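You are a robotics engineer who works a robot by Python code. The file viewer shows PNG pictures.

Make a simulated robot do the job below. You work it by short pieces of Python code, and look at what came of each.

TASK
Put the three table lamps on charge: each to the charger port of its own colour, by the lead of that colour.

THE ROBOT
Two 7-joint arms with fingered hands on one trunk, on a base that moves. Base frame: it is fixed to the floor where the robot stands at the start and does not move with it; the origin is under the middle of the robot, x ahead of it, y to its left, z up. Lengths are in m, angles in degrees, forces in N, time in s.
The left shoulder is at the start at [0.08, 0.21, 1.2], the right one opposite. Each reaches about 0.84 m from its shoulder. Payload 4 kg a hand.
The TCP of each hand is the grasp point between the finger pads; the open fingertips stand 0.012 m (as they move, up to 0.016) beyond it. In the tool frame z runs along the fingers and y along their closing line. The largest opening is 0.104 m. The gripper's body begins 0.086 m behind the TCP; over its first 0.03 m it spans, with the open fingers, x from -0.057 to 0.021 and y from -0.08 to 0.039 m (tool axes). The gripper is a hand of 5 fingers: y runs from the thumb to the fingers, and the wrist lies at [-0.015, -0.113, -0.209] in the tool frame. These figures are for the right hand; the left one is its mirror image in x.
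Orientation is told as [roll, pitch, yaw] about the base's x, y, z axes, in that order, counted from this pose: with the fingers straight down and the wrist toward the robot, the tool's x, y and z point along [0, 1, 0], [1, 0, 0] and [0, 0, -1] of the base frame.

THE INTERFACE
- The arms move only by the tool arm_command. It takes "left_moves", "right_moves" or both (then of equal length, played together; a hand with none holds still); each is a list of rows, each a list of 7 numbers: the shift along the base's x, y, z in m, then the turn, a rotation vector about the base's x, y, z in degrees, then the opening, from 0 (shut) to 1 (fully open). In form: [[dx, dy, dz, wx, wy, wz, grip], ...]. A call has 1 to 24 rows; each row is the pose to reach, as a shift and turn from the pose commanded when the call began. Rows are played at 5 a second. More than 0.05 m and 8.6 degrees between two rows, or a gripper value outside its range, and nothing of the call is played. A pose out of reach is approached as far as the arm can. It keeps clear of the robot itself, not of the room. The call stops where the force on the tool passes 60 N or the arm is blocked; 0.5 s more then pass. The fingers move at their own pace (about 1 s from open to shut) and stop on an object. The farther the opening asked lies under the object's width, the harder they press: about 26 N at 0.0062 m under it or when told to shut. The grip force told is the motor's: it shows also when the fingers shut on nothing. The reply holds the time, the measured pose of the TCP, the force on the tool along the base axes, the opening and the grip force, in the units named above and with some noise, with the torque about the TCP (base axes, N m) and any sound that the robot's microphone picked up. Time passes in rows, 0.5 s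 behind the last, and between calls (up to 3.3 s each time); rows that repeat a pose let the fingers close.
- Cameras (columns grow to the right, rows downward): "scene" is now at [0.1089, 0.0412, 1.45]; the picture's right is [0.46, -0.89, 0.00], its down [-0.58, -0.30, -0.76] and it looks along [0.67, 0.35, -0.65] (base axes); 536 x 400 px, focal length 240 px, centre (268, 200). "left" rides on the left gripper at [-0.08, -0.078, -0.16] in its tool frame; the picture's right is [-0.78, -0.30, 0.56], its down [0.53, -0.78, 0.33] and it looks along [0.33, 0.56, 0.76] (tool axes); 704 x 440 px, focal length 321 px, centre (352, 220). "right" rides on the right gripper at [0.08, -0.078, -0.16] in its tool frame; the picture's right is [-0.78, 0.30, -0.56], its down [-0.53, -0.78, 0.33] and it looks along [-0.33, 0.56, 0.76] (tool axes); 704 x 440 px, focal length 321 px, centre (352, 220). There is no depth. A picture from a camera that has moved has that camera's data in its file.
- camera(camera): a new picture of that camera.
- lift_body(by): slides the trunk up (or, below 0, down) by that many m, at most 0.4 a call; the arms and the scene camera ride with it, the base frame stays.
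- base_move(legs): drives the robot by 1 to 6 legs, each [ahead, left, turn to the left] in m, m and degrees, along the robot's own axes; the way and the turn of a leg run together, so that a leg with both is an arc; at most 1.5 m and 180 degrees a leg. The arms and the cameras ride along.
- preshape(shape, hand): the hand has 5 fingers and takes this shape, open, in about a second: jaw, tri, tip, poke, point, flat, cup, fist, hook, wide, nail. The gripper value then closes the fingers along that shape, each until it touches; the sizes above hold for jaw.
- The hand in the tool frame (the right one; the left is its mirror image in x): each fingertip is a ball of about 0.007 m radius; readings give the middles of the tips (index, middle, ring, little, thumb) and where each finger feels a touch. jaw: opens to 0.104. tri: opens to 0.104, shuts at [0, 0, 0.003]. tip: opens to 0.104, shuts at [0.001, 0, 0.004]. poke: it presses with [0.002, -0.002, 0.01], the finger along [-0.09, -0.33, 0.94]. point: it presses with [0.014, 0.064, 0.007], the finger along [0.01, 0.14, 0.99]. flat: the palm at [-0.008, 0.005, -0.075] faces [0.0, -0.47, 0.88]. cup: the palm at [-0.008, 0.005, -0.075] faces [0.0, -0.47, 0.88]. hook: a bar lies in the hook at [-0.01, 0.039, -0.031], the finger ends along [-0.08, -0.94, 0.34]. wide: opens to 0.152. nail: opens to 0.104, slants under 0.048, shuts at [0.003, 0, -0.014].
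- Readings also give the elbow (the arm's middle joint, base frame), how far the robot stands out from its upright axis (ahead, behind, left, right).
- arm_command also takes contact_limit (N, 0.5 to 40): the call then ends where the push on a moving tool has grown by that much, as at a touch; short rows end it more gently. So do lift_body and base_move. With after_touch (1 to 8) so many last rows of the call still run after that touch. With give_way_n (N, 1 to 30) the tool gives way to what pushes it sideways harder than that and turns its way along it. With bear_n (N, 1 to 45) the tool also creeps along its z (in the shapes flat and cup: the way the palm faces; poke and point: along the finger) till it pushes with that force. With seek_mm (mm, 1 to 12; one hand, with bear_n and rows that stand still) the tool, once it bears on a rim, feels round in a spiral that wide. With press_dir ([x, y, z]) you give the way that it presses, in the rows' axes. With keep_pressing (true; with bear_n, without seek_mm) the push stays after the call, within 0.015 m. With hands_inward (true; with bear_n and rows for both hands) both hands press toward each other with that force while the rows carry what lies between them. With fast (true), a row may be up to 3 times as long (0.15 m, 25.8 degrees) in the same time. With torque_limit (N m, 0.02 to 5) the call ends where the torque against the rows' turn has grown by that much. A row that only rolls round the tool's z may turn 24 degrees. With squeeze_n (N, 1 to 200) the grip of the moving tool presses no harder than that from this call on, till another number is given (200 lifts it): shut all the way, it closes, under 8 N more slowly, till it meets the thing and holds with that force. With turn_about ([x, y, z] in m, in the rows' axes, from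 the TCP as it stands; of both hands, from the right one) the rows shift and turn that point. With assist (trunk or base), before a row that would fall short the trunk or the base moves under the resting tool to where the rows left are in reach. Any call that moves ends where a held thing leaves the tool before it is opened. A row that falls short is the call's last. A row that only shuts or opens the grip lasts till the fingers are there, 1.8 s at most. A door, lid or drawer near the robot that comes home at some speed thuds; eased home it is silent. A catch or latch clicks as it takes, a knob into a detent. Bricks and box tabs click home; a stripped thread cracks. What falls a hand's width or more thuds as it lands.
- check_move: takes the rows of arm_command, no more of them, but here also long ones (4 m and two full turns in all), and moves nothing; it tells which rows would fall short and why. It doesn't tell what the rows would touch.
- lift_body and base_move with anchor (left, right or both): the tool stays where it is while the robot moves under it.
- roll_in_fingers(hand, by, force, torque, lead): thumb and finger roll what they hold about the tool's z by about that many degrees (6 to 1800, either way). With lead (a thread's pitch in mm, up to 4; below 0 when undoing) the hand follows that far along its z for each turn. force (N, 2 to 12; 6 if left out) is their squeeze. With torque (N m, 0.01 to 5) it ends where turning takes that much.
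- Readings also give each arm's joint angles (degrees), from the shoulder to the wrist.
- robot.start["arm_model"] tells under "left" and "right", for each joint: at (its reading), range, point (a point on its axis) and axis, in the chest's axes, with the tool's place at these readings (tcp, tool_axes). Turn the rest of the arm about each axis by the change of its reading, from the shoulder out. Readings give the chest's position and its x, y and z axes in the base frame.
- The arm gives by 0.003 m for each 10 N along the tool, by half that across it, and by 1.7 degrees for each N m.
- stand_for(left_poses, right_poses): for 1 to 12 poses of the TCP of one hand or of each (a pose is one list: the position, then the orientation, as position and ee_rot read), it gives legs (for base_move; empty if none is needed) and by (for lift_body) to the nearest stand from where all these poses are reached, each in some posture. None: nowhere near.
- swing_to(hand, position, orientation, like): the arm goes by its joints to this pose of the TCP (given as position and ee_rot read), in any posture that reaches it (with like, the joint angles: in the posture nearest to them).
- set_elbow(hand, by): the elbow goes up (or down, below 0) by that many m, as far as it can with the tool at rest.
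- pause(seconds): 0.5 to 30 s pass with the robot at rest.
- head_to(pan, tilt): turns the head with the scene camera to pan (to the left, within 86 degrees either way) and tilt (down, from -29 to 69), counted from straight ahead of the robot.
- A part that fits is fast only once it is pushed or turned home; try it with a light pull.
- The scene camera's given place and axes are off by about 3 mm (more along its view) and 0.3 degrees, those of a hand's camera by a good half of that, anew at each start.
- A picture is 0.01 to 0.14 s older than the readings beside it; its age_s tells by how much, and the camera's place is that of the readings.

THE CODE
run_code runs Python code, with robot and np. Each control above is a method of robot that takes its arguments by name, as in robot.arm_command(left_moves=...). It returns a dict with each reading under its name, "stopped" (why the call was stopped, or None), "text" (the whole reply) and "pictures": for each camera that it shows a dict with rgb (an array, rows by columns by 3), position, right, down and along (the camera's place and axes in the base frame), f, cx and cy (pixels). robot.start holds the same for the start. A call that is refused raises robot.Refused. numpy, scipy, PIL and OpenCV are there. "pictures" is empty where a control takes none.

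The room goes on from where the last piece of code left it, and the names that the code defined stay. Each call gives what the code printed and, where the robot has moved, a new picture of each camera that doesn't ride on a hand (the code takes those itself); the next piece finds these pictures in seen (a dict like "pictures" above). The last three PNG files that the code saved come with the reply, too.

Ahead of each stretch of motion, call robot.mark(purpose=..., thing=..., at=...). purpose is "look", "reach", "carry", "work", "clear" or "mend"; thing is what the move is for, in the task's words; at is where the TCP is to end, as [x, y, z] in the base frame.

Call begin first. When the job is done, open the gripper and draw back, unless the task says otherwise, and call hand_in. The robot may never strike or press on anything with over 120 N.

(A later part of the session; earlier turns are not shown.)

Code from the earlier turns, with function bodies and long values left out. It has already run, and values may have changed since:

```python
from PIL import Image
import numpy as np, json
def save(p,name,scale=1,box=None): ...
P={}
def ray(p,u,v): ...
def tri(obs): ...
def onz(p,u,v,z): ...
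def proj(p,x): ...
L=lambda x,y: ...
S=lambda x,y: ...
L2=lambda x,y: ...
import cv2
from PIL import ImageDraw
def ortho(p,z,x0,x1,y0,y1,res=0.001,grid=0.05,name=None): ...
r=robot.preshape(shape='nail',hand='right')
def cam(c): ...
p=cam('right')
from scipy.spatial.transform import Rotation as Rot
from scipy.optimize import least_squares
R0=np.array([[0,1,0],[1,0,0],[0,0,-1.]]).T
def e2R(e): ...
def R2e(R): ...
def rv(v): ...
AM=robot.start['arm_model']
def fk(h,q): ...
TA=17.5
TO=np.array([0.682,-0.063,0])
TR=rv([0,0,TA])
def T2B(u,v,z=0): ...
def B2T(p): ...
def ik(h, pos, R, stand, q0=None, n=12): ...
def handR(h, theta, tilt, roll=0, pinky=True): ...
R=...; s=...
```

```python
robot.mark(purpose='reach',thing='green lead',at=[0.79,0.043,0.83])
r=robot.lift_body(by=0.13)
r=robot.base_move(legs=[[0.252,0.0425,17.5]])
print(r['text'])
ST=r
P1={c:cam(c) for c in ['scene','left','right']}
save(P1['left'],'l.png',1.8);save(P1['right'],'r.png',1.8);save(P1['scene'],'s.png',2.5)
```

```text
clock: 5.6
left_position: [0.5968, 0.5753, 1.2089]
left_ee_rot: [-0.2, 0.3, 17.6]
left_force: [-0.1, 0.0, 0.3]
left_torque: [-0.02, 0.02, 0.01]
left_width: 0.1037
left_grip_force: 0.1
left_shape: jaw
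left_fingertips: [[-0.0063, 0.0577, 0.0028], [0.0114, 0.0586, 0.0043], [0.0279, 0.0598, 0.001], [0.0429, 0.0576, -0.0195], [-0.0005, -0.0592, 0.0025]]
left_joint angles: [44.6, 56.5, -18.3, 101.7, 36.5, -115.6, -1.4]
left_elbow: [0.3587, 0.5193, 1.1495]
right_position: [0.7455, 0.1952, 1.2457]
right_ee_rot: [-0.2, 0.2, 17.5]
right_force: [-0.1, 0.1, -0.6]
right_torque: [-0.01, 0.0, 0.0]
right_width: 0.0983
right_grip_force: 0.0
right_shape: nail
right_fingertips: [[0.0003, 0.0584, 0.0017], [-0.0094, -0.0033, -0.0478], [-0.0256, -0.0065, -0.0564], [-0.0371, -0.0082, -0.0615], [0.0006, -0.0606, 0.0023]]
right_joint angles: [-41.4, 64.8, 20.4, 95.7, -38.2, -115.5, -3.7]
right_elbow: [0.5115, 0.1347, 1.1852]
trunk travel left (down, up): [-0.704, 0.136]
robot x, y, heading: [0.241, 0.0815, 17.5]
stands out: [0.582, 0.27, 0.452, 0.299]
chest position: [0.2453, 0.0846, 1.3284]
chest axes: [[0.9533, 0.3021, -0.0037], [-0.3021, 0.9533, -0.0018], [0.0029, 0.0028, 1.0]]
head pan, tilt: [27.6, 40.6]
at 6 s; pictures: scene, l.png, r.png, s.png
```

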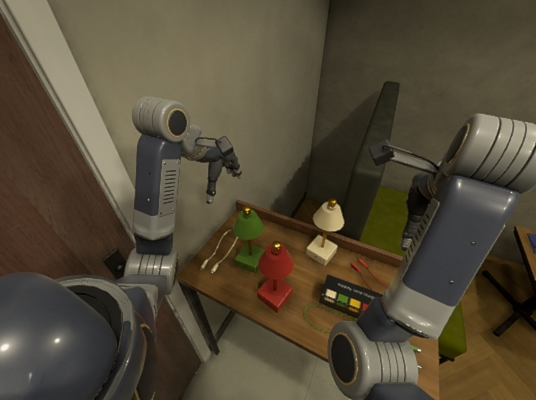

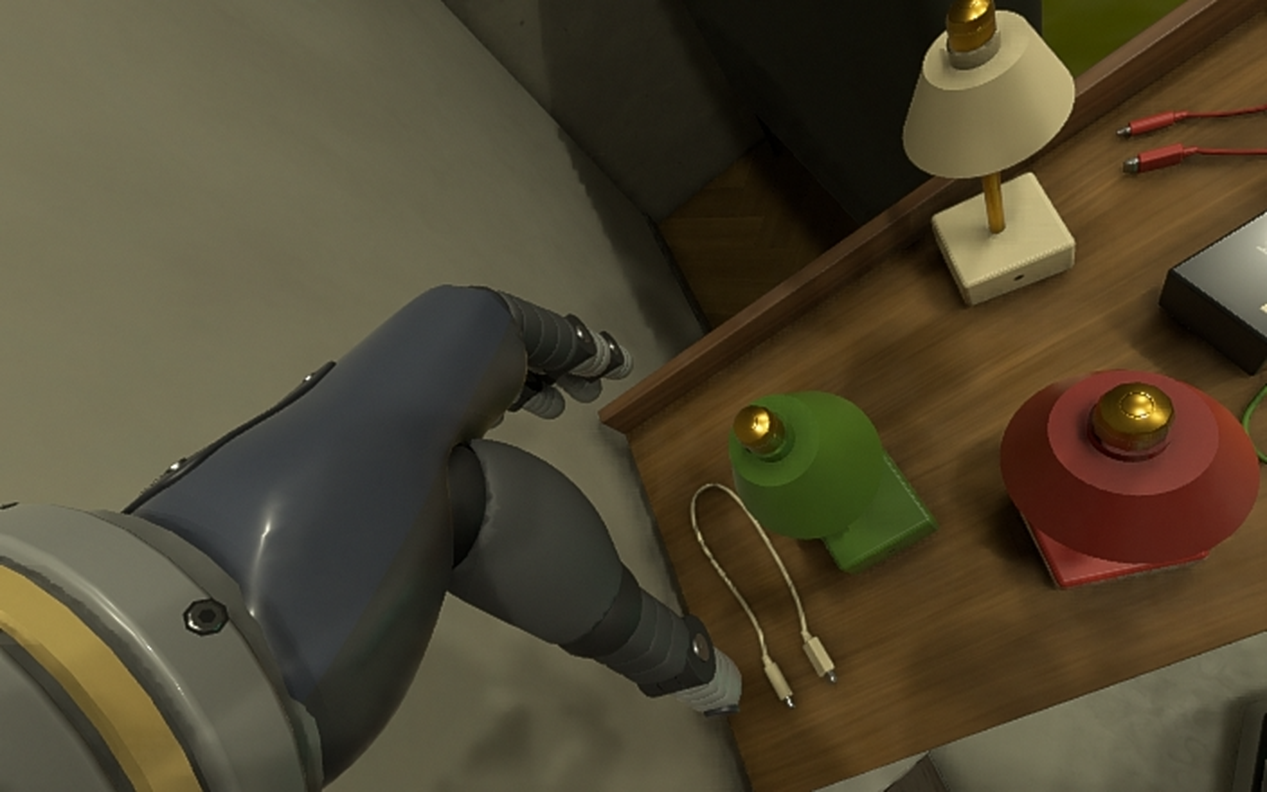

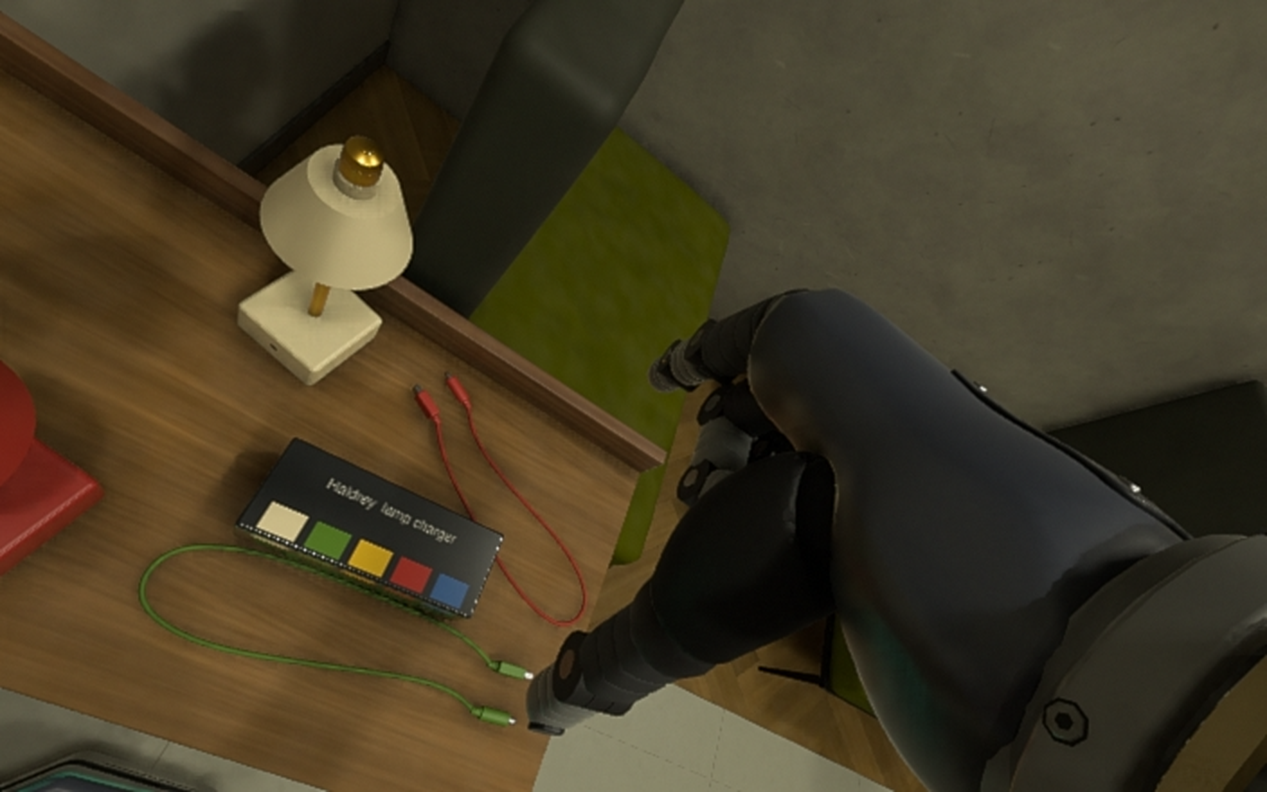

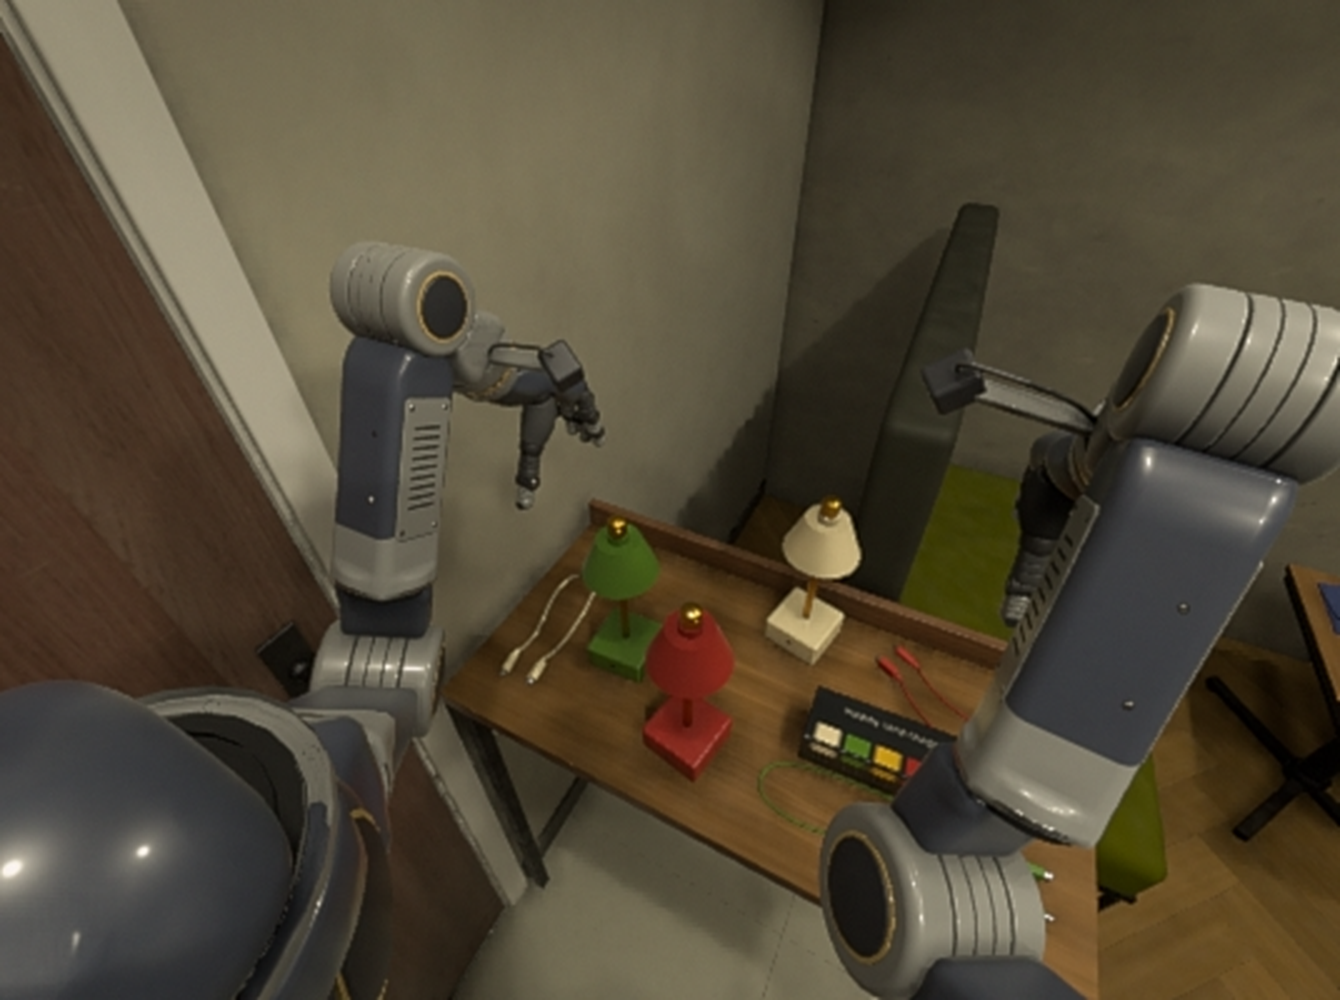

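```python
ortho(P1['left'],0.819,0.40,1.0,0.3,0.9,res=0.0006,name='l.png')
ortho(P1['right'],0.819,0.55,1.1,-0.1,0.5,res=0.0006,name='r.png')
save(P1['left'],'l2.png',6,(370,230,540,410))
```

```text
at 6 s; pictures: l.png, r.png, l2.png
```

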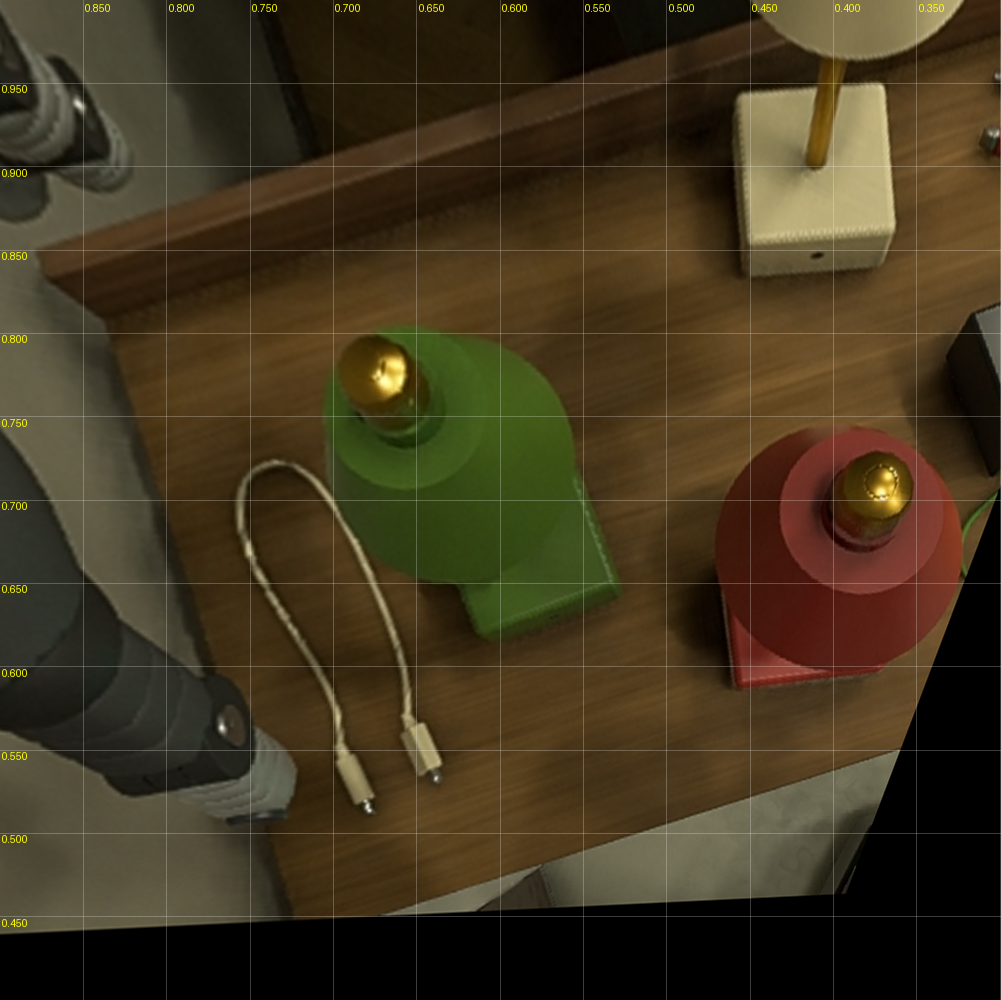

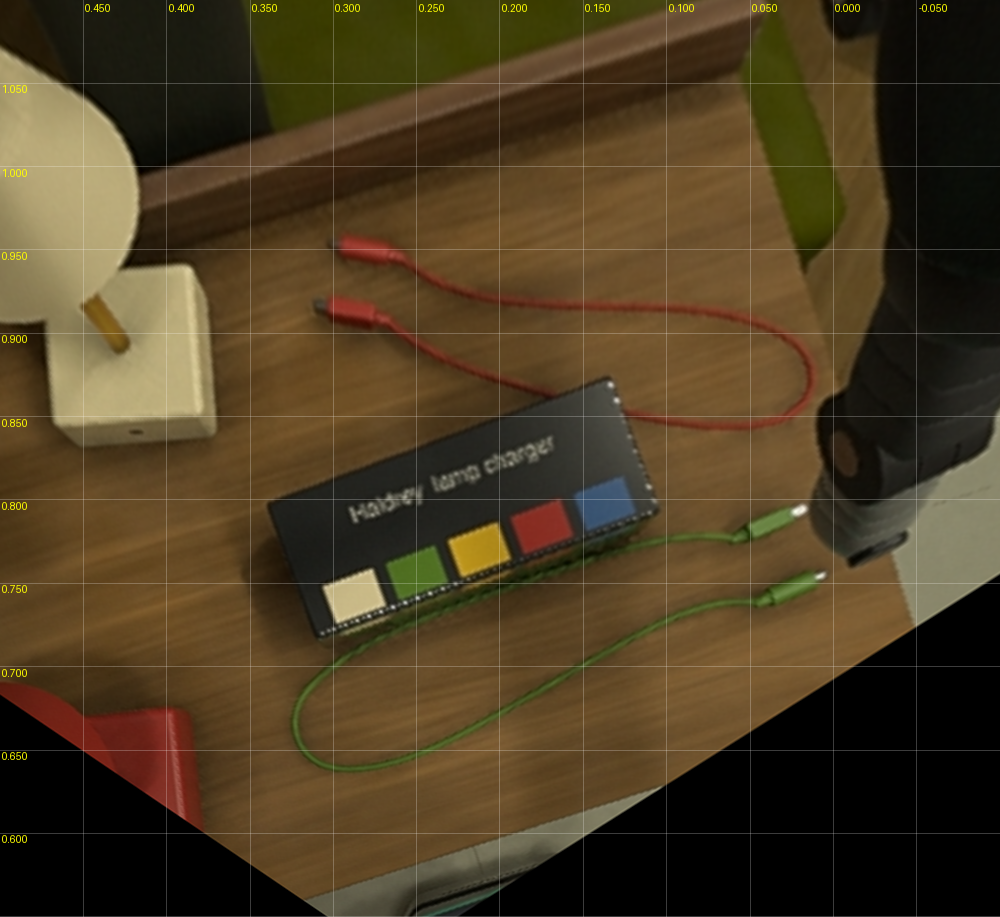

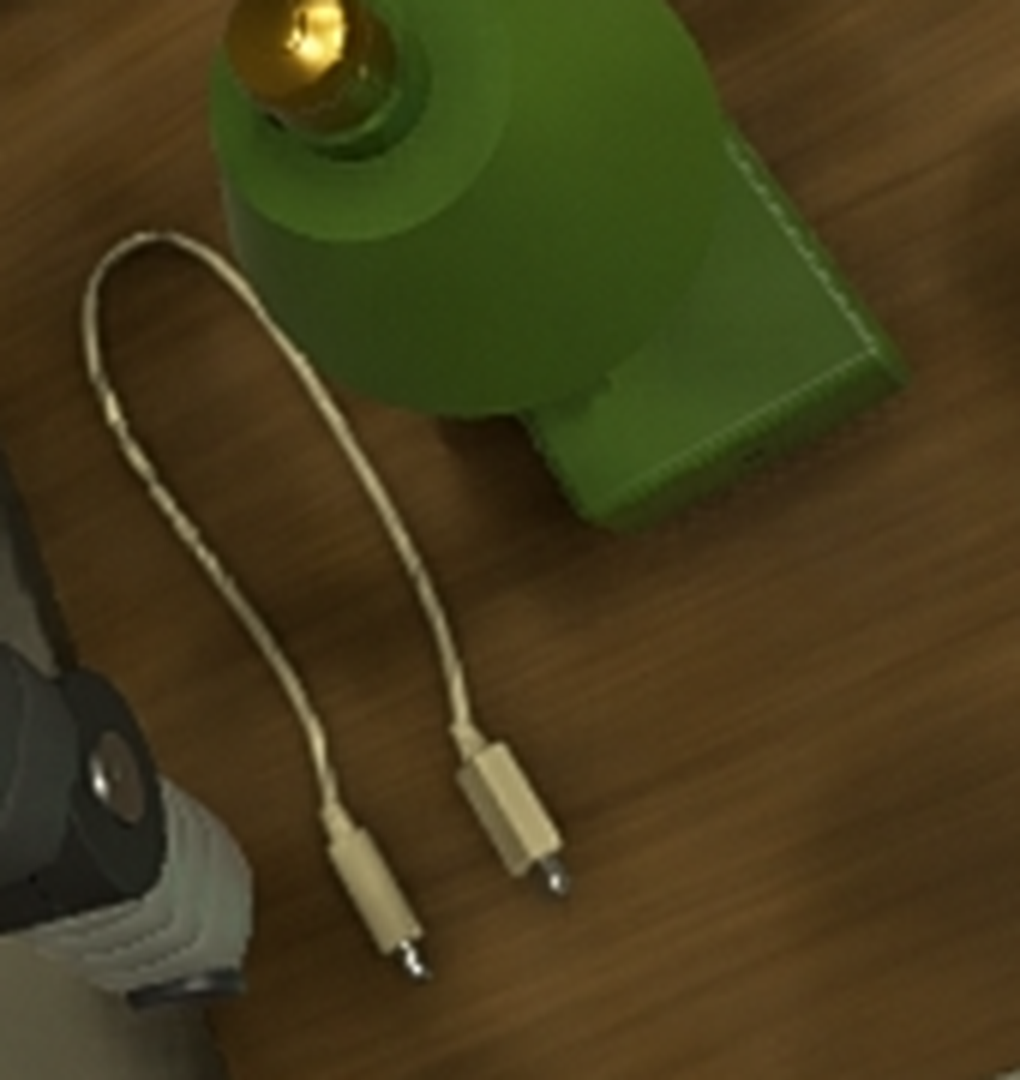

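```python
def camavg(c,n=4):
    ps=[cam(c) for _ in range(n)]
    p=dict(ps[-1]);p['rgb']=np.mean([q['rgb'].astype(float) for q in ps],0).round().astype('u1')
    for k in ['position','right','down','along']: p[k]=np.mean([q[k] for q in ps],0)
    return p
def crop(p,x,half=25,scale=8,gamma=1.0):
    u,v=proj(p,x) if len(x)==3 else x
    u0,v0=int(round(u))-half,int(round(v))-half
    a=np.array(Image.fromarray(p['rgb']).crop((u0,v0,u0+2*half,v0+2*half)))
    if gamma!=1: a=(255*(a/255.)**gamma).astype('u1')
    im=Image.fromarray(a).resize((2*half*scale,)*2,Image.BICUBIC)
    return im,(u0,v0)
def sheet(ims,name,cols=3):
    w=max(i.width for i in ims);h=max(i.height for i in ims);rows=(len(ims)+cols-1)//cols
    S_=Image.new('RGB',(w*min(cols,len(ims)),h*rows))
    for k,i in enumerate(ims): S_.paste(i,((k%cols)*w,(k//cols)*h))
    S_.save(name)
P1={c:camavg(c) for c in ['scene','left','right']}
g=[0.787,0.04,0.825];rr=[0.914,0.291,0.825]
sheet([crop(P['left'],g,20,10)[0],crop(P['right'],g,20,10)[0],crop(P1['right'],g,20,10)[0],crop(P['left'],rr,20,10)[0],crop(P1['left'],rr,20,10)[0],crop(P1['right'],rr,20,10)[0]],'a.png')
sheet([crop(P['right'],[0.7334,0.247,0.8425],30,10,0.6)[0],crop(P['left'],[0.7334,0.247,0.8425],30,10,0.6)[0]],'b.png')
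```

```text
at 6 s; pictures: a.png, b.png
```

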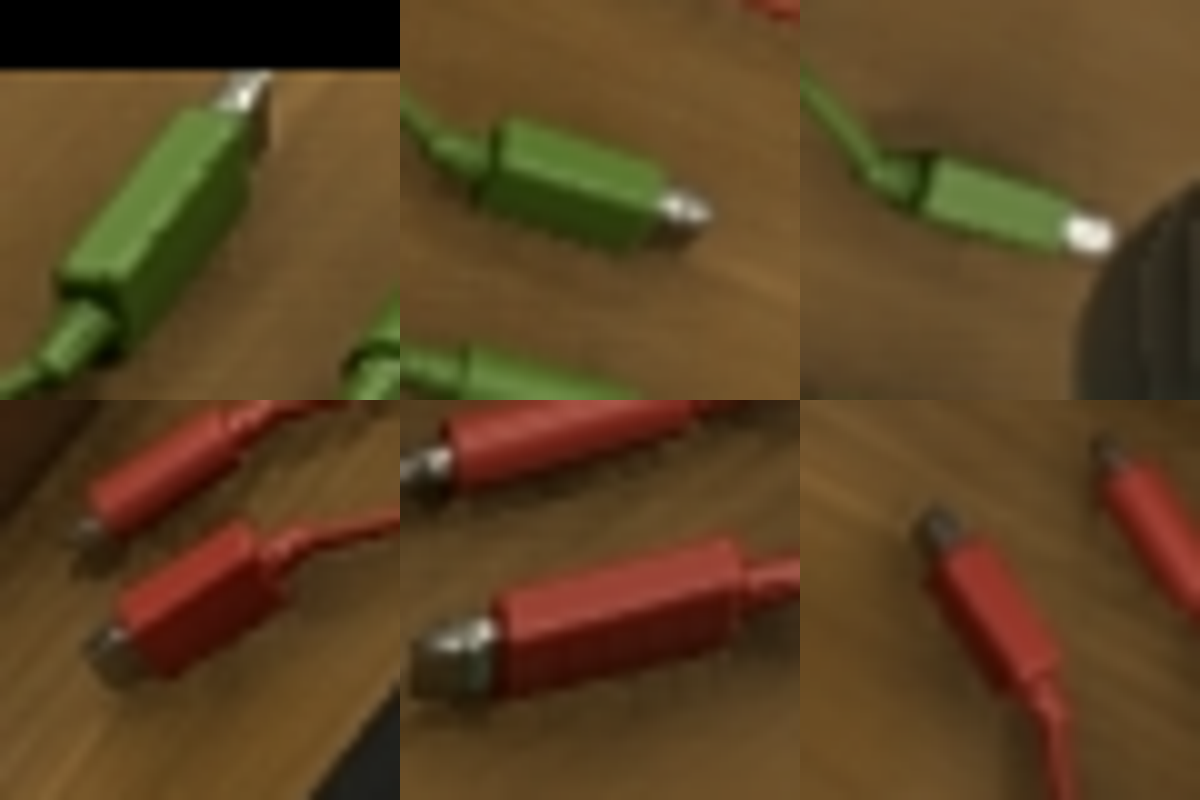

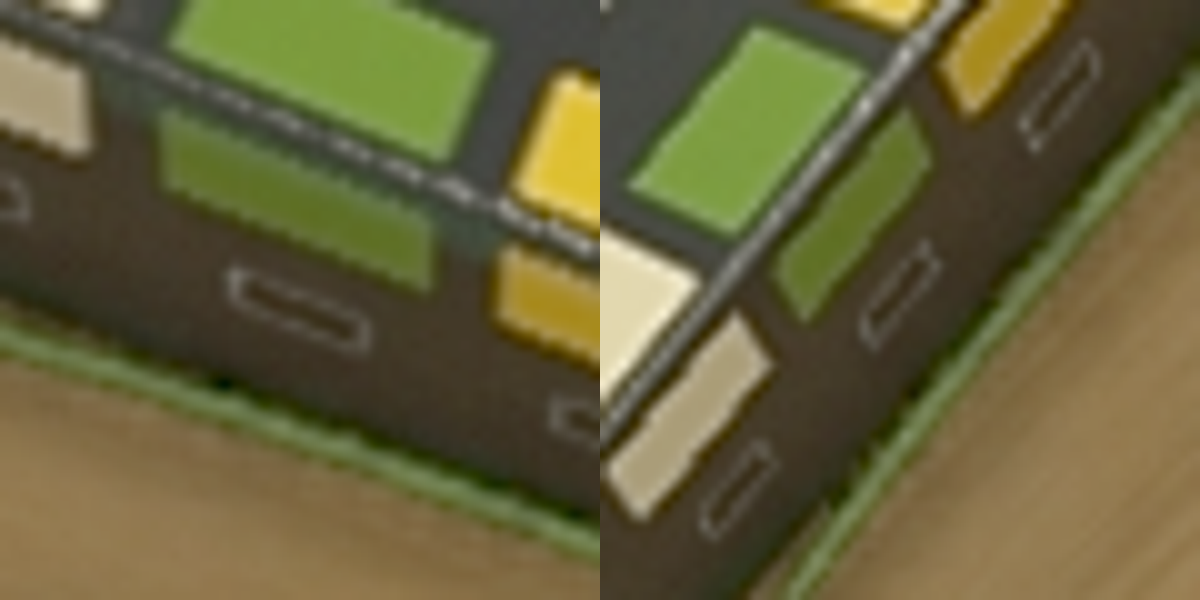

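```python
from scipy.spatial.transform import Slerp
G={'left':1.0,'right':1.0}
def pose(h,r=None):
    r=r or ST
    return np.array(r[h+'_position']),e2R(r[h+'_ee_rot'])
def rows_for(h,wps,step=0.035,astep=6.5,n=None,ease=True,p0R0=None):
    # wps: list of (pos,R,grip); smooth path through them
    from scipy.interpolate import PchipInterpolator
    p0,Ra=p0R0 or pose(h)
    ps=[p0]+[np.array(w[0],float) for w in wps];Rs=[Ra]+[w[1] for w in wps];gs=[G[h]]+[w[2] for w in wps]
    c=[0]
    for i in range(len(wps)):
        c.append(c[-1]+max(np.linalg.norm(ps[i+1]-ps[i])/step,np.degrees(Rot.from_matrix(Rs[i+1]@Rs[i].T).magnitude())/astep,0.3))
    c=np.array(c);n=n or max(2,int(np.ceil(c[-1]*(1.15 if ease else 1)+(1 if ease else 0))))
    t=np.arange(1,n+1)/n
    if ease:
        tt=np.linspace(0,1,400);a=min(0.5,2.0/n);vel=np.minimum(1,np.minimum(tt,1-tt)/a+0.15);s=np.cumsum(vel);s=(s-s[0])/(s[-1]-s[0]);t=np.interp(t,tt,s)
    s=np.clip(t*c[-1],0,c[-1])
    P_=PchipInterpolator(c,np.array(ps))(s) if len(wps)>1 else np.array([ps[0]+(ps[1]-ps[0])*x for x in t])
    R_=Slerp(c,Rot.from_matrix(Rs))(s);g_=np.interp(s,c,gs)
    return [list(P_[i]-p0)+list(np.degrees((R_[i]*Rot.from_matrix(Ra).inv()).as_rotvec()))+[float(np.clip(g_[i],0,1))] for i in range(n)]
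def brief(r,hs=('left','right')):
    print('t',r['clock'],'stopped:',r['stopped'],{k:r[k] for k in r if 'sound' in k or 'heard' in k})
    for h in hs:
        print(' ',h,r[h+'_position'],r[h+'_ee_rot'],'F',r[h+'_force'],'T',r[h+'_torque'],'w',r[h+'_width'],'gf',r[h+'_grip_force'])
        print('     q',r[h+'_joint angles'],'elbowT',B2T(r[h+'_elbow']).round(3),'tips',r[h+'_fingertips'][0],r[h+'_fingertips'][4])
    std=('clock','trunk travel','robot x','stands out','chest','head pan')
    for ln in r['text'].split('\n'):
        k=ln.split(':')[0]
        if k.startswith(std) or k.split('_',1)[-1] in('position','ee_rot','force','torque','width','grip_force','shape','fingertips','joint angles','elbow'): continue
        print('   >>',ln)
def cmd(left=None,right=None,show=True,**kw):
    global ST
    a={}
    if left is not None: a['left_moves']=[[float(x) for x in w] for w in left]
    if right is not None: a['right_moves']=[[float(x) for x in w] for w in right]
    r=robot.arm_command(**a,**kw);ST=r
    if left is not None: G['left']=left[-1][6]
    if right is not None: G['right']=right[-1][6]
    if show: brief(r,[h for h,x in(('left',left),('right',right)) if x is not None])
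    return r
def move(h,wps,step=0.035,astep=6.5,n=None,ease=True,**kw):
    return cmd(**{h:rows_for(h,wps,step,astep,n,ease)},**kw)
def check(h,rows): print(robot.check_move(**{h+'_moves':[[float(x) for x in w] for w in rows]})['text'])
Rg=handR('right',-64,20)
rows=rows_for('right',[([0.785,0.043,0.865],Rg,0.36)])
check('right',rows)
robot.mark(purpose='reach',thing='flat plug of the green lead',at=[0.785,0.043,0.865])
cmd(right=rows)
p=camavg('right');PG=[p]
save(p,'r.png',1.8)
crop(p,[0.787,0.04,0.835],70,8)[0].save('a.png')
```

```text
every row is in reach
right fingertips at the last pose, as now bent (base frame): [[0.836, 0.066, 0.864], [0.777, 0.046, 0.913], [0.779, 0.034, 0.927], [0.782, 0.024, 0.936], [0.73, 0.014, 0.864]]
t 9.8 stopped: None {}
  right [0.7841, 0.0409, 0.8655] [-19.6, -0.2, 26.0] F [-0.7, 0.1, 1.0] T [-0.04, 0.03, 0.0] w 0.0372 gf 0.1
     q [-44.4, 6.4, 39.1, 89.0, -20.5, -55.6, -5.2] elbowT [-0.295  0.08   1.032] tips [0.0017, 0.0259, -0.0131] [0.001, -0.0265, -0.0155]
   >> right joints allow a turn about the tool's z of: [160.0, -180.0]
at 10 s; pictures: scene, r.png, a.png
```

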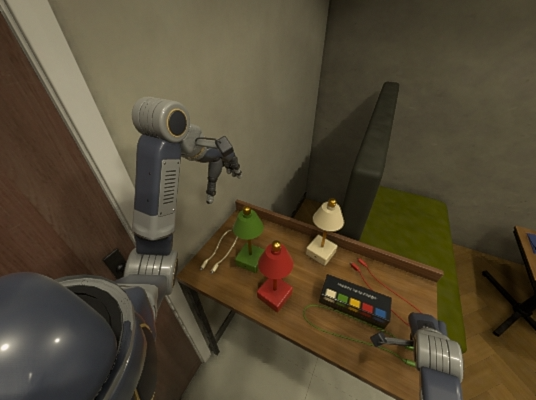

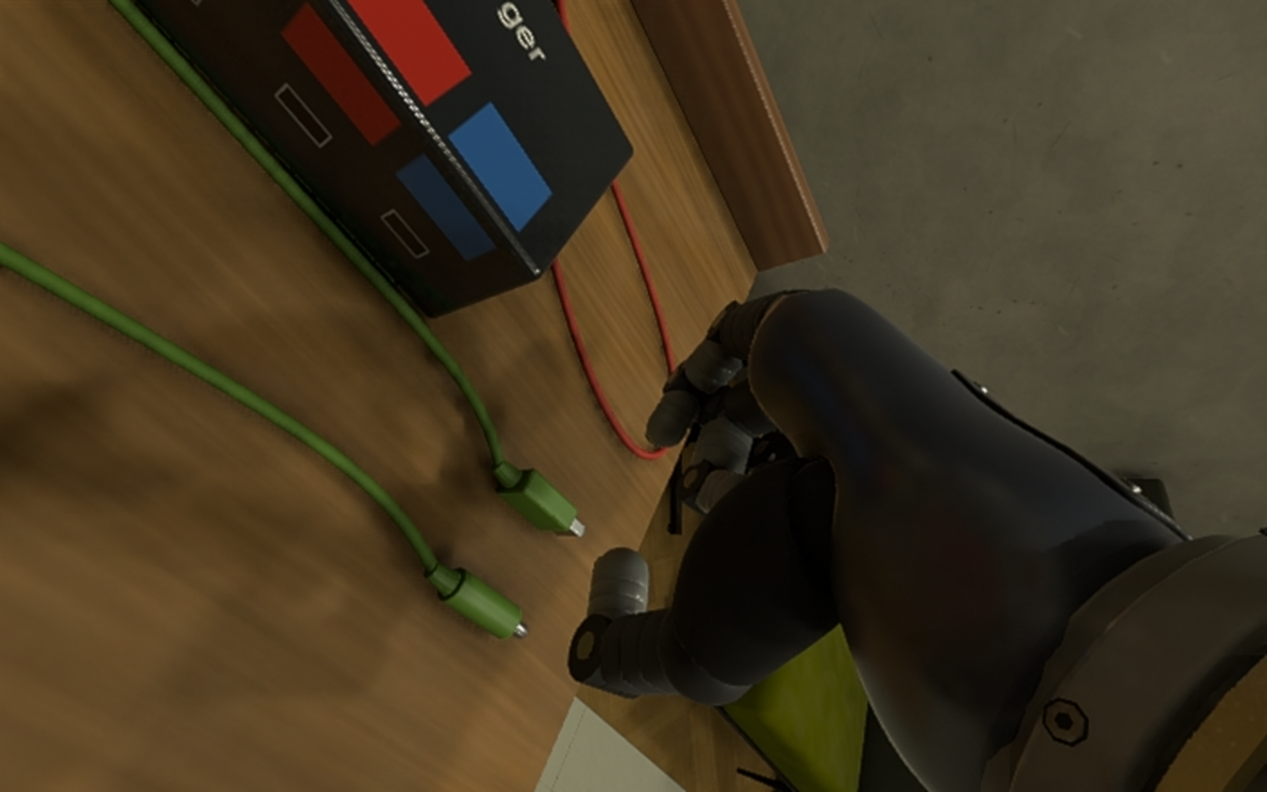

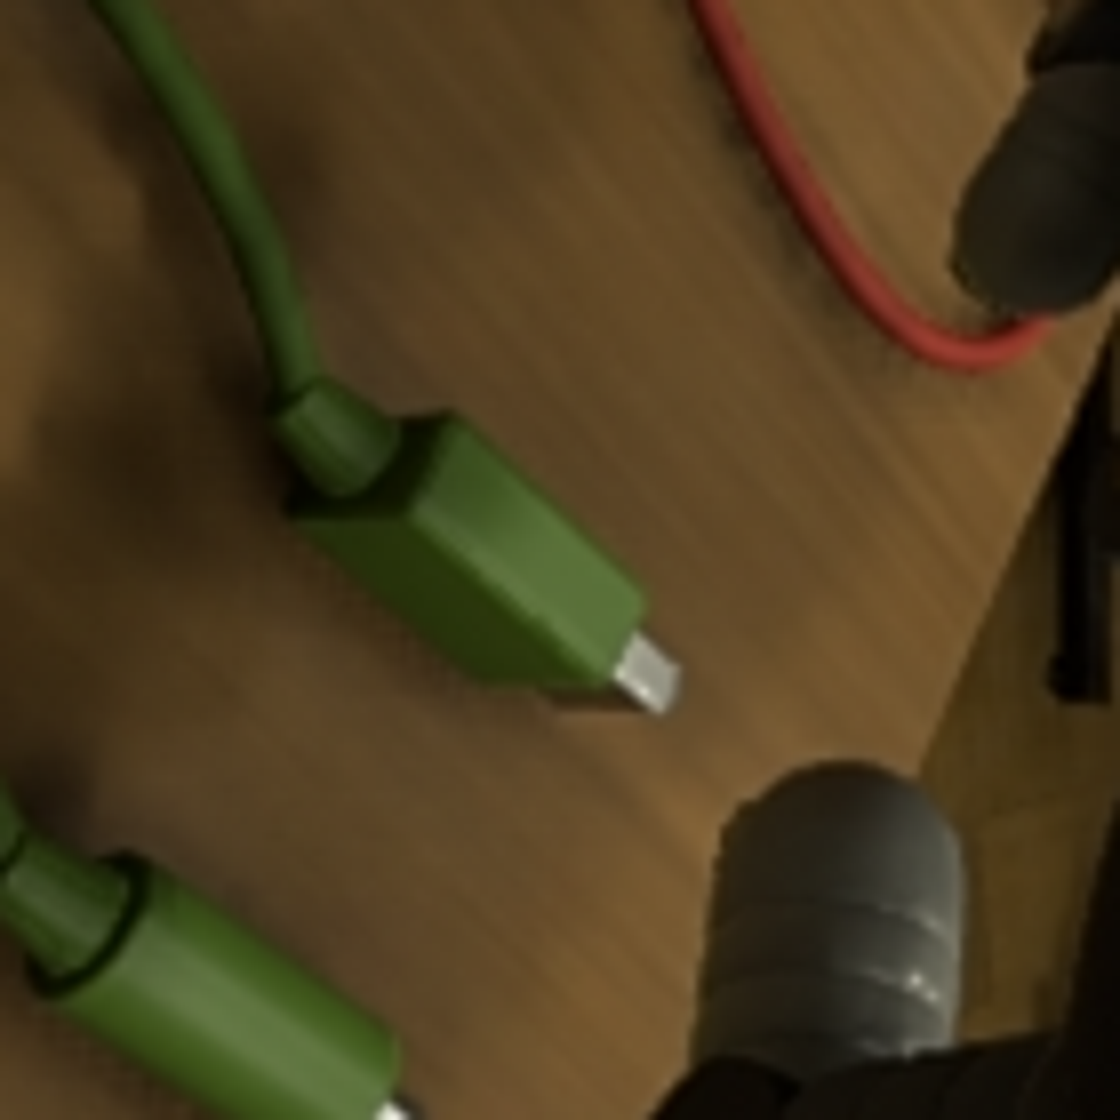

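```python
p=PG[0]
_,(u0,v0)=crop(p,[0.787,0.04,0.835],70,8)
def boxfit(p,obs,x0,fix):
    # obs: list of (fn(params)->local pt,(u,v))
    names=list(x0);free=[n for n in names if n not in fix]
    def f(x):
        q=dict(x0);q.update(zip(free,x));Rb=rv([0,0,q['yaw']])
        return np.concatenate([proj(p,np.array([q['x'],q['y'],q['z']])+Rb@np.array(fn(q)))-np.array(uv) for fn,uv in obs])
    o=least_squares(f,[x0[n] for n in free],x_scale=[1 if n=='yaw' else 1e-3 for n in free])
    q=dict(x0);q.update(zip(free,o.x));return {k:round(float(v),4) for k,v in q.items()},o.fun.round(1)
U=lambda x,y:(u0+x/8,v0+y/8)
# local: x forward, y left, z up ; origin: centre of bottom face
obs=[(lambda q:(-q['L']/2,-q['W']/2,0),U(287,515)),(lambda q:(-q['L']/2,-q['W']/2,q['H']),U(408,512)),(lambda q:(-q['L']/2,q['W']/2,q['H']),U(452,410)),
(lambda q:(q['L']/2,-q['W']/2,0),U(482,686)),(lambda q:(q['L']/2,-q['W']/2,q['H']),U(605,684)),(lambda q:(q['L']/2,q['W']/2,q['H']),U(650,598)),
(lambda q:(q['L']/2+q['l'],-q['w']/2,q['H']/2+q['h']/2),U(661,717)),(lambda q:(q['L']/2+q['l'],q['w']/2,q['H']/2+q['h']/2),U(684,672)),(lambda q:(q['L']/2+q['l'],-q['w']/2,q['H']/2-q['h']/2),U(562,714))]
print(boxfit(p,obs,dict(x=.787,y=.04,z=.818,yaw=-64,L=.026,W=.009,H=.015,l=.009,w=.0045,h=.012),['z']))
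a=crop(p,(168,63),25,14,0.45)[0];b=crop(p,(224,129),25,14,0.45)[0]
sheet([a,b],'a.png')
crop(p,(360,290),90,6,0.7)[0].save('b.png')
```

```text
({'x': 0.7859, 'y': 0.041, 'z': 0.818, 'yaw': -67.0627, 'L': 0.0268, 'W': 0.0091, 'H': 0.015, 'l': 0.0086, 'w': 0.0046, 'h': 0.0124}, array([-0.3, -0. , -0.2, -0.5,  0.4,  0.5,  0.2,  0.1,  0.1,  0.4, -0.4,
       -0.4,  0.2, -0.1, -0.2, -0.2,  0.1,  0.1]))
at 10 s; pictures: a.png, b.png
```

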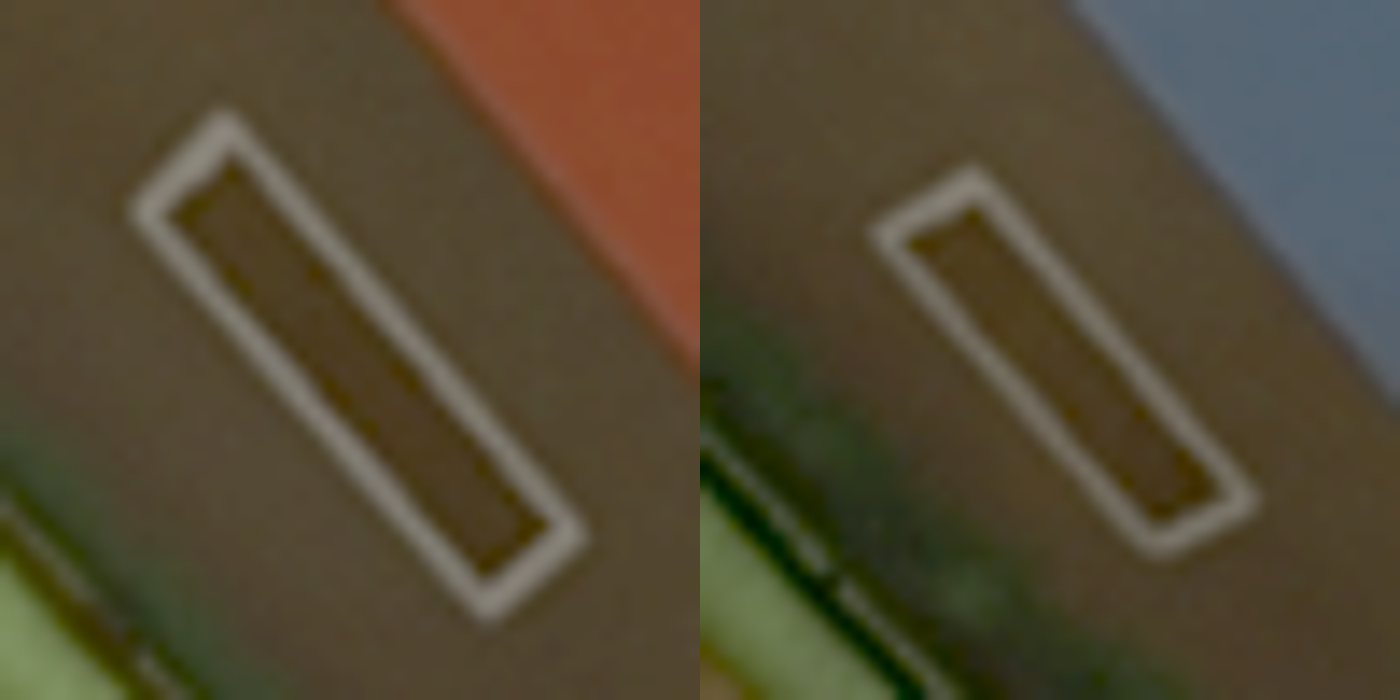

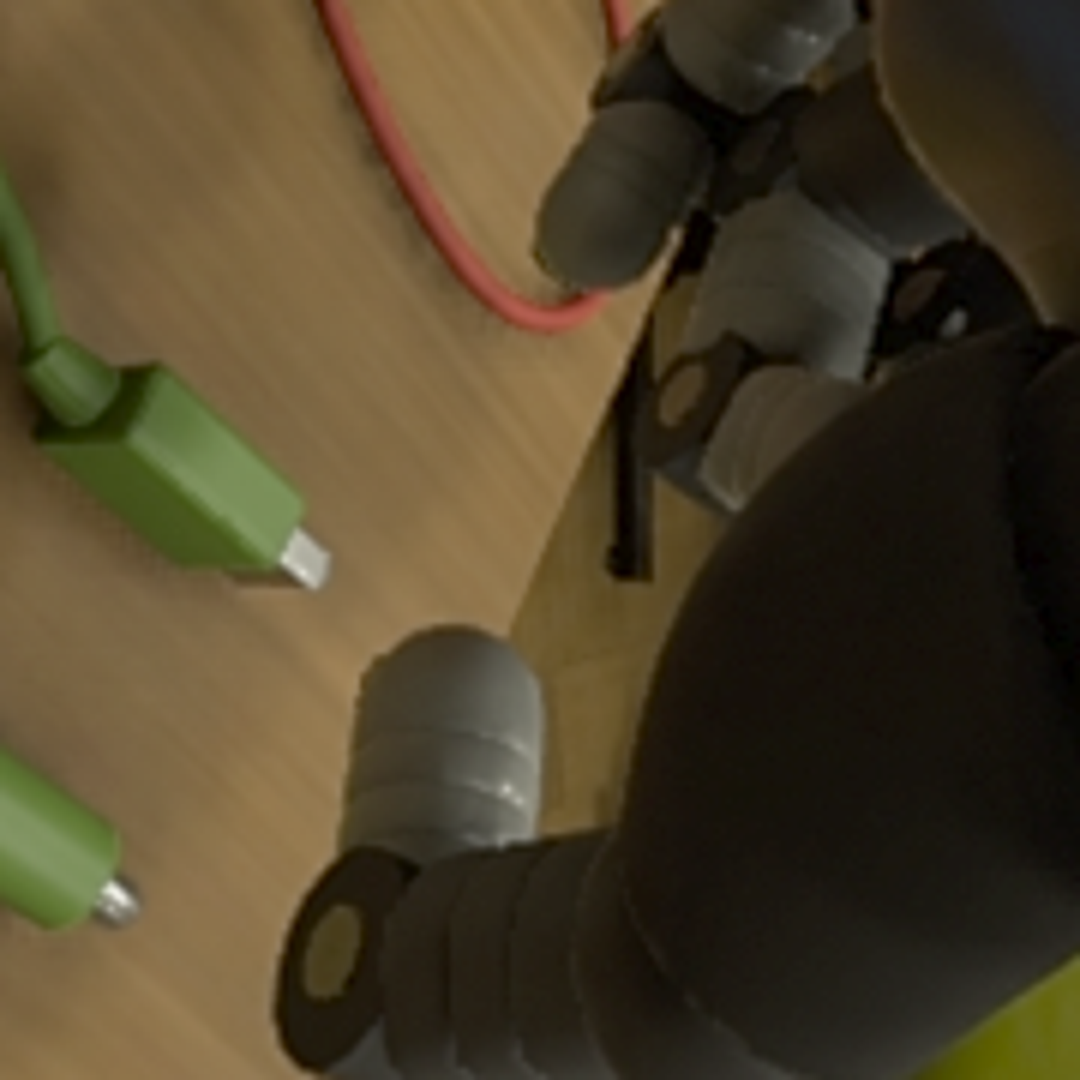

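```python
def toolcam(p,h,r=None):
    t,Rt=pose(h,r);q=dict(p)
    q['position']=Rt.T@(np.array(p['position'])-t)
    for k in('right','down','along'): q[k]=Rt.T@np.array(p[k])
    return q
def onplane(p,u,v,n,x0):
    o,d=ray(p,u,v);n=np.array(n,float);return (o+d*((np.array(x0)-o)@n)/(d@n)).round(4)
tc=toolcam(p,'right');print({k:np.round(v,4) for k,v in tc.items() if k!='rgb'})
print('thumb IP',onplane(tc,270+335/6,200+950/6,[1,0,0],[0.010,0,0]))
print('thumb tip ctr',onplane(tc,270+452/6,200+715/6,[1,0,0],[0.001,0,0]))
print('index tip ctr',onplane(tc,270+600/6,200+225/6,[1,0,0],[0.0017,0,0]))
print('index DIP',onplane(tc,270+622/6,200+80/6,[1,0,0],[0.011,0,0]))
print('index PIP',onplane(tc,720/1.8,320/1.8,[1,0,0],[0.012,0,0]))
print([ (proj(tc,x)-[270,200])*6 for x in ST['right_fingertips']], ST['right_fingertips'])
print(onplane(p,168+(358/14-25),63+(368/14-25),[0.929,0.370,0],[0.7594,0.1793,0]))
print(tri([(p,168+(358/14-25),63+(368/14-25)),R(695,369)]),tri([(p,224+(365/14-25),129+(363/14-25)),R(802,413)]))
```

```text
{'position': array([ 0.0788, -0.0778, -0.1612]), 'right': array([-0.7757,  0.297 , -0.5569]), 'down': array([-0.5354, -0.7769,  0.3315]), 'along': array([-0.3343,  0.5553,  0.7616]), 'f': np.float64(321.1), 'cx': np.float64(352.0), 'cy': np.float64(220.0), 'age_s': np.float64(0.031)}
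thumb IP [ 0.01   -0.0509 -0.031 ]
thumb tip ctr [ 0.001  -0.0281 -0.0204]
index tip ctr [ 0.0017  0.0225 -0.0195]
index DIP [ 0.011   0.0289 -0.0318]
index PIP [ 0.012   0.0455 -0.0496]
[array([571.47426419, 215.99193889]), array([814.56824854, 448.48320093]), array([1038.25345548,  559.47441853]), array([1172.33552734,  627.25118797]), array([426.94059815, 702.78253811])] [[0.0017, 0.0259, -0.0131], [-0.0086, -0.0035, -0.0472], [-0.0256, -0.0065, -0.0564], [-0.0359, -0.0081, -0.0614], [0.001, -0.0265, -0.0155]]
[0.7598 0.1784 0.8404]
Traceback (most recent call last):
  File "code12", line 17, in <module>
    print(tri([(p,168+(358/14-25),63+(368/14-25)),R(695,369)]),tri([(p,224+(365/14-25),129+(363/14-25)),R(802,413)]))
                                                  ~^^^^^^^^^
TypeError: 'numpy.ndarray' object is not callable
at 10 s; pictures: none, as the robot has not moved
```

```python
p=camavg('right',8);PG.append(p)
a,oa=crop(p,(370,238),22,16,0.5);b,ob=crop(p,(344,318),22,16,0.5)
sheet([a,b],'a.png');print(oa,ob)
c,oc=crop(p,(268,335),40,12,0.8);c.save('b.png');print(oc)
```

```text
(348, 216) (322, 296)
(228, 295)
at 10 s; pictures: a.png, b.png
```

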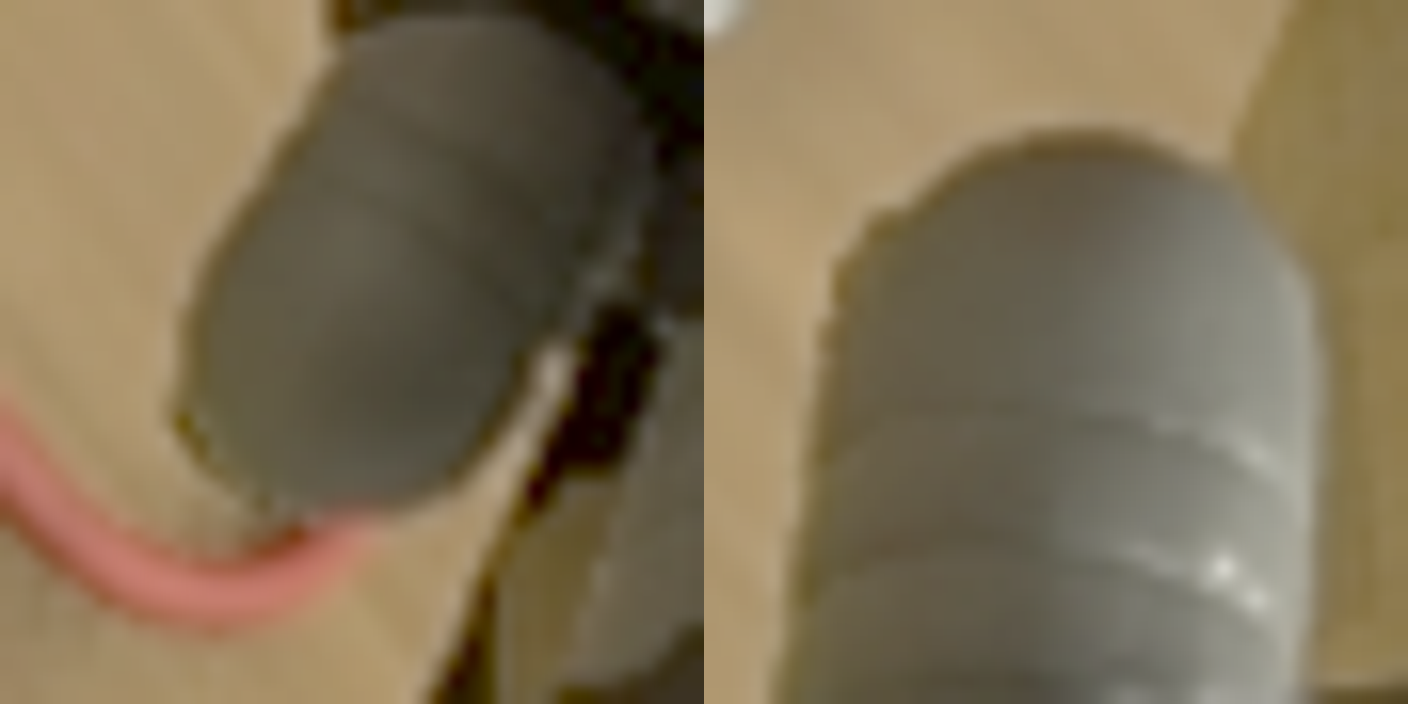

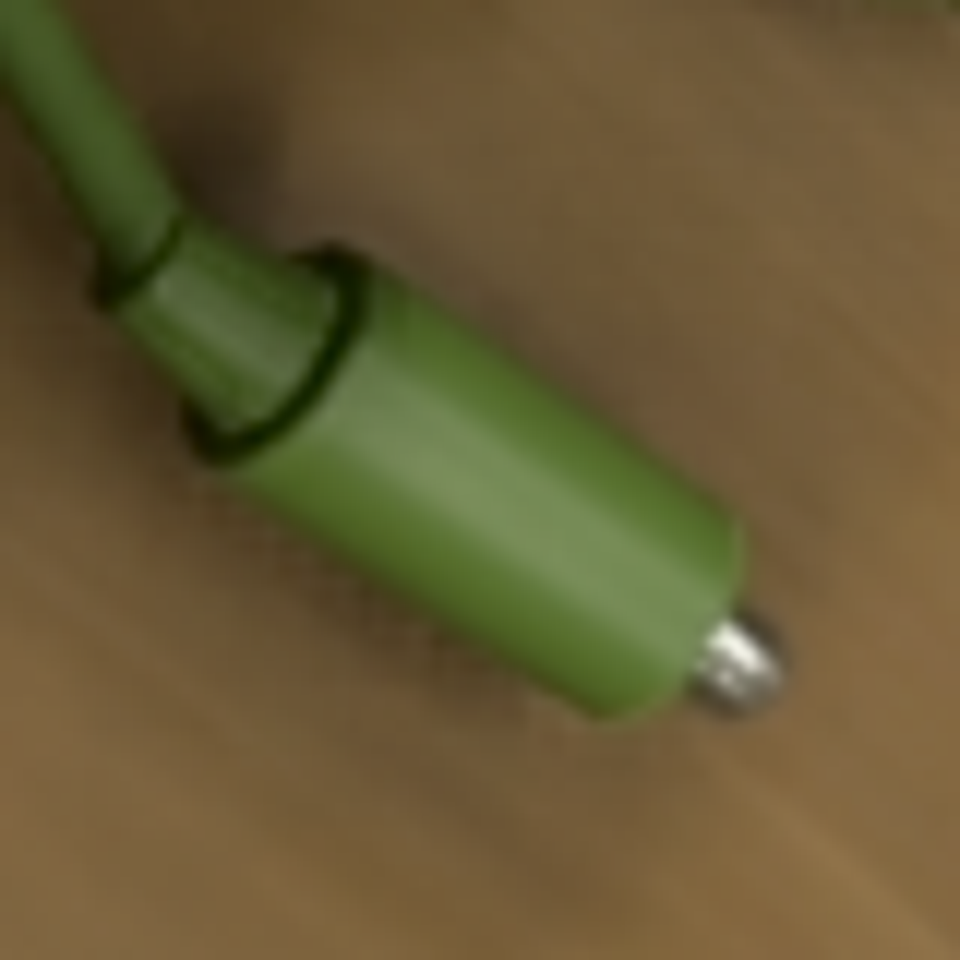

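```python
p=PG[-1]
print('port r',tri([(p,168+(358/14-25),63+(368/14-25)),(P['right'],695/4,369/4)]))
print('port b',tri([(p,224+(365/14-25),129+(363/14-25)),(P['right'],802/4,413/4)]))
print('bot FR',tri([(p,433/1.8,318/1.8),(P['right'],868/4,467/4)]))
print('table back corner',tri([(p,758/1.8,271/1.8),(P['right'],1245/4,233/4),(P1['right'],640/1.8,473/1.8)]))
_,o1=crop(P1['right'],g,20,10)
print('plug top ctr',tri([(p,*U(530,552)),(P1['right'],o1[0]+200/10,o1[1]+203/10)]))
# round plug
C=lambda x,y:(oc[0]+x/12,oc[1]+y/12)
for nm,xy in [('rear',(270,352)),('front',(665,618)),('tip',(750,675)),('e1',(352,250)),('e2',(215,465))]: print(nm,onz(p,*C(*xy),0.824))
```

```text
port r (array([0.7673, 0.1826, 0.8299]), [0.0004, 0.0004])
port b (array([0.758 , 0.1406, 0.8588]), [0.0005, 0.0005])
bot FR (array([0.7739, 0.1177, 0.8333]), [0.0, 0.0])
table back corner (array([1.0548, 0.0586, 0.8219]), [0.0004, 0.0005, 0.0003])
plug top ctr (array([0.7831, 0.0434, 0.8363]), [0.0004, 0.0004])
rear [0.7418 0.0391 0.824 ]
front [0.7535 0.012  0.824 ]
tip [0.7563 0.0056 0.824 ]
e1 [0.7479 0.0402 0.824 ]
e2 [0.7368 0.0366 0.824 ]
at 10 s; pictures: none, as the robot has not moved
```

```python
ZT=0.820
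def dirv(a): return np.array([np.cos(np.radians(a)),np.sin(np.radians(a)),0.])
UP=np.array([0,0,1.])
def tcp_for(ball,Rh): return np.array(ball)-Rh@np.array([0,0,0.0035])
robot.mark(purpose='reach',thing='flat plug of the green lead',at=[0.79,0.045,0.84])
ST=robot.preshape(shape='tip',hand='right');G['right']=1.0;brief(ST,['right'])
c=np.array([0.784,0.0425,0]);th=-67;d=dirv(th);n=dirv(th+90)
Rg=handR('right',th,20)
s0_=c+n*0.0065
move('right',[(tcp_for(s0_+UP*0.860,Rg),Rg,0.5),(tcp_for(s0_+UP*0.853,Rg),Rg,0.29),(tcp_for(s0_+UP*0.836,Rg),Rg,0.29)],step=0.006,n=7,ease=False)
p=camavg('right');PG.append(p)
crop(p,c+UP*0.83,70,7)[0].save('a.png')
```

```text
t 10.7 stopped: None {}
  right [0.7831, 0.0413, 0.866] [-19.7, -0.2, 26.0] F [-0.4, 0.3, 0.7] T [0.02, -0.02, -0.01] w 0.0991 gf 0.1
     q [-44.4, 6.6, 39.1, 88.8, -20.6, -55.4, -5.2] elbowT [-0.29   0.081  1.031] tips [0.0005, 0.0579, 0.0024] [0.002, -0.0579, 0.0028]
t 12.6 stopped: None {}
  right [0.7921, 0.0443, 0.8395] [-20.2, 0.3, 23.2] F [-0.5, 0.0, -0.6] T [0.01, -0.03, 0.0] w 0.0261 gf 0.1
     q [-43.9, 8.8, 39.0, 81.9, -25.7, -51.8, 0.2] elbowT [-0.281  0.089  1.03 ] tips [0.0014, 0.0168, 0.0038] [0.0008, -0.0182, 0.0028]
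   >> right joints allow a turn about the tool's z of: [120.0, -140.0]
at 13 s; pictures: scene, a.png
```

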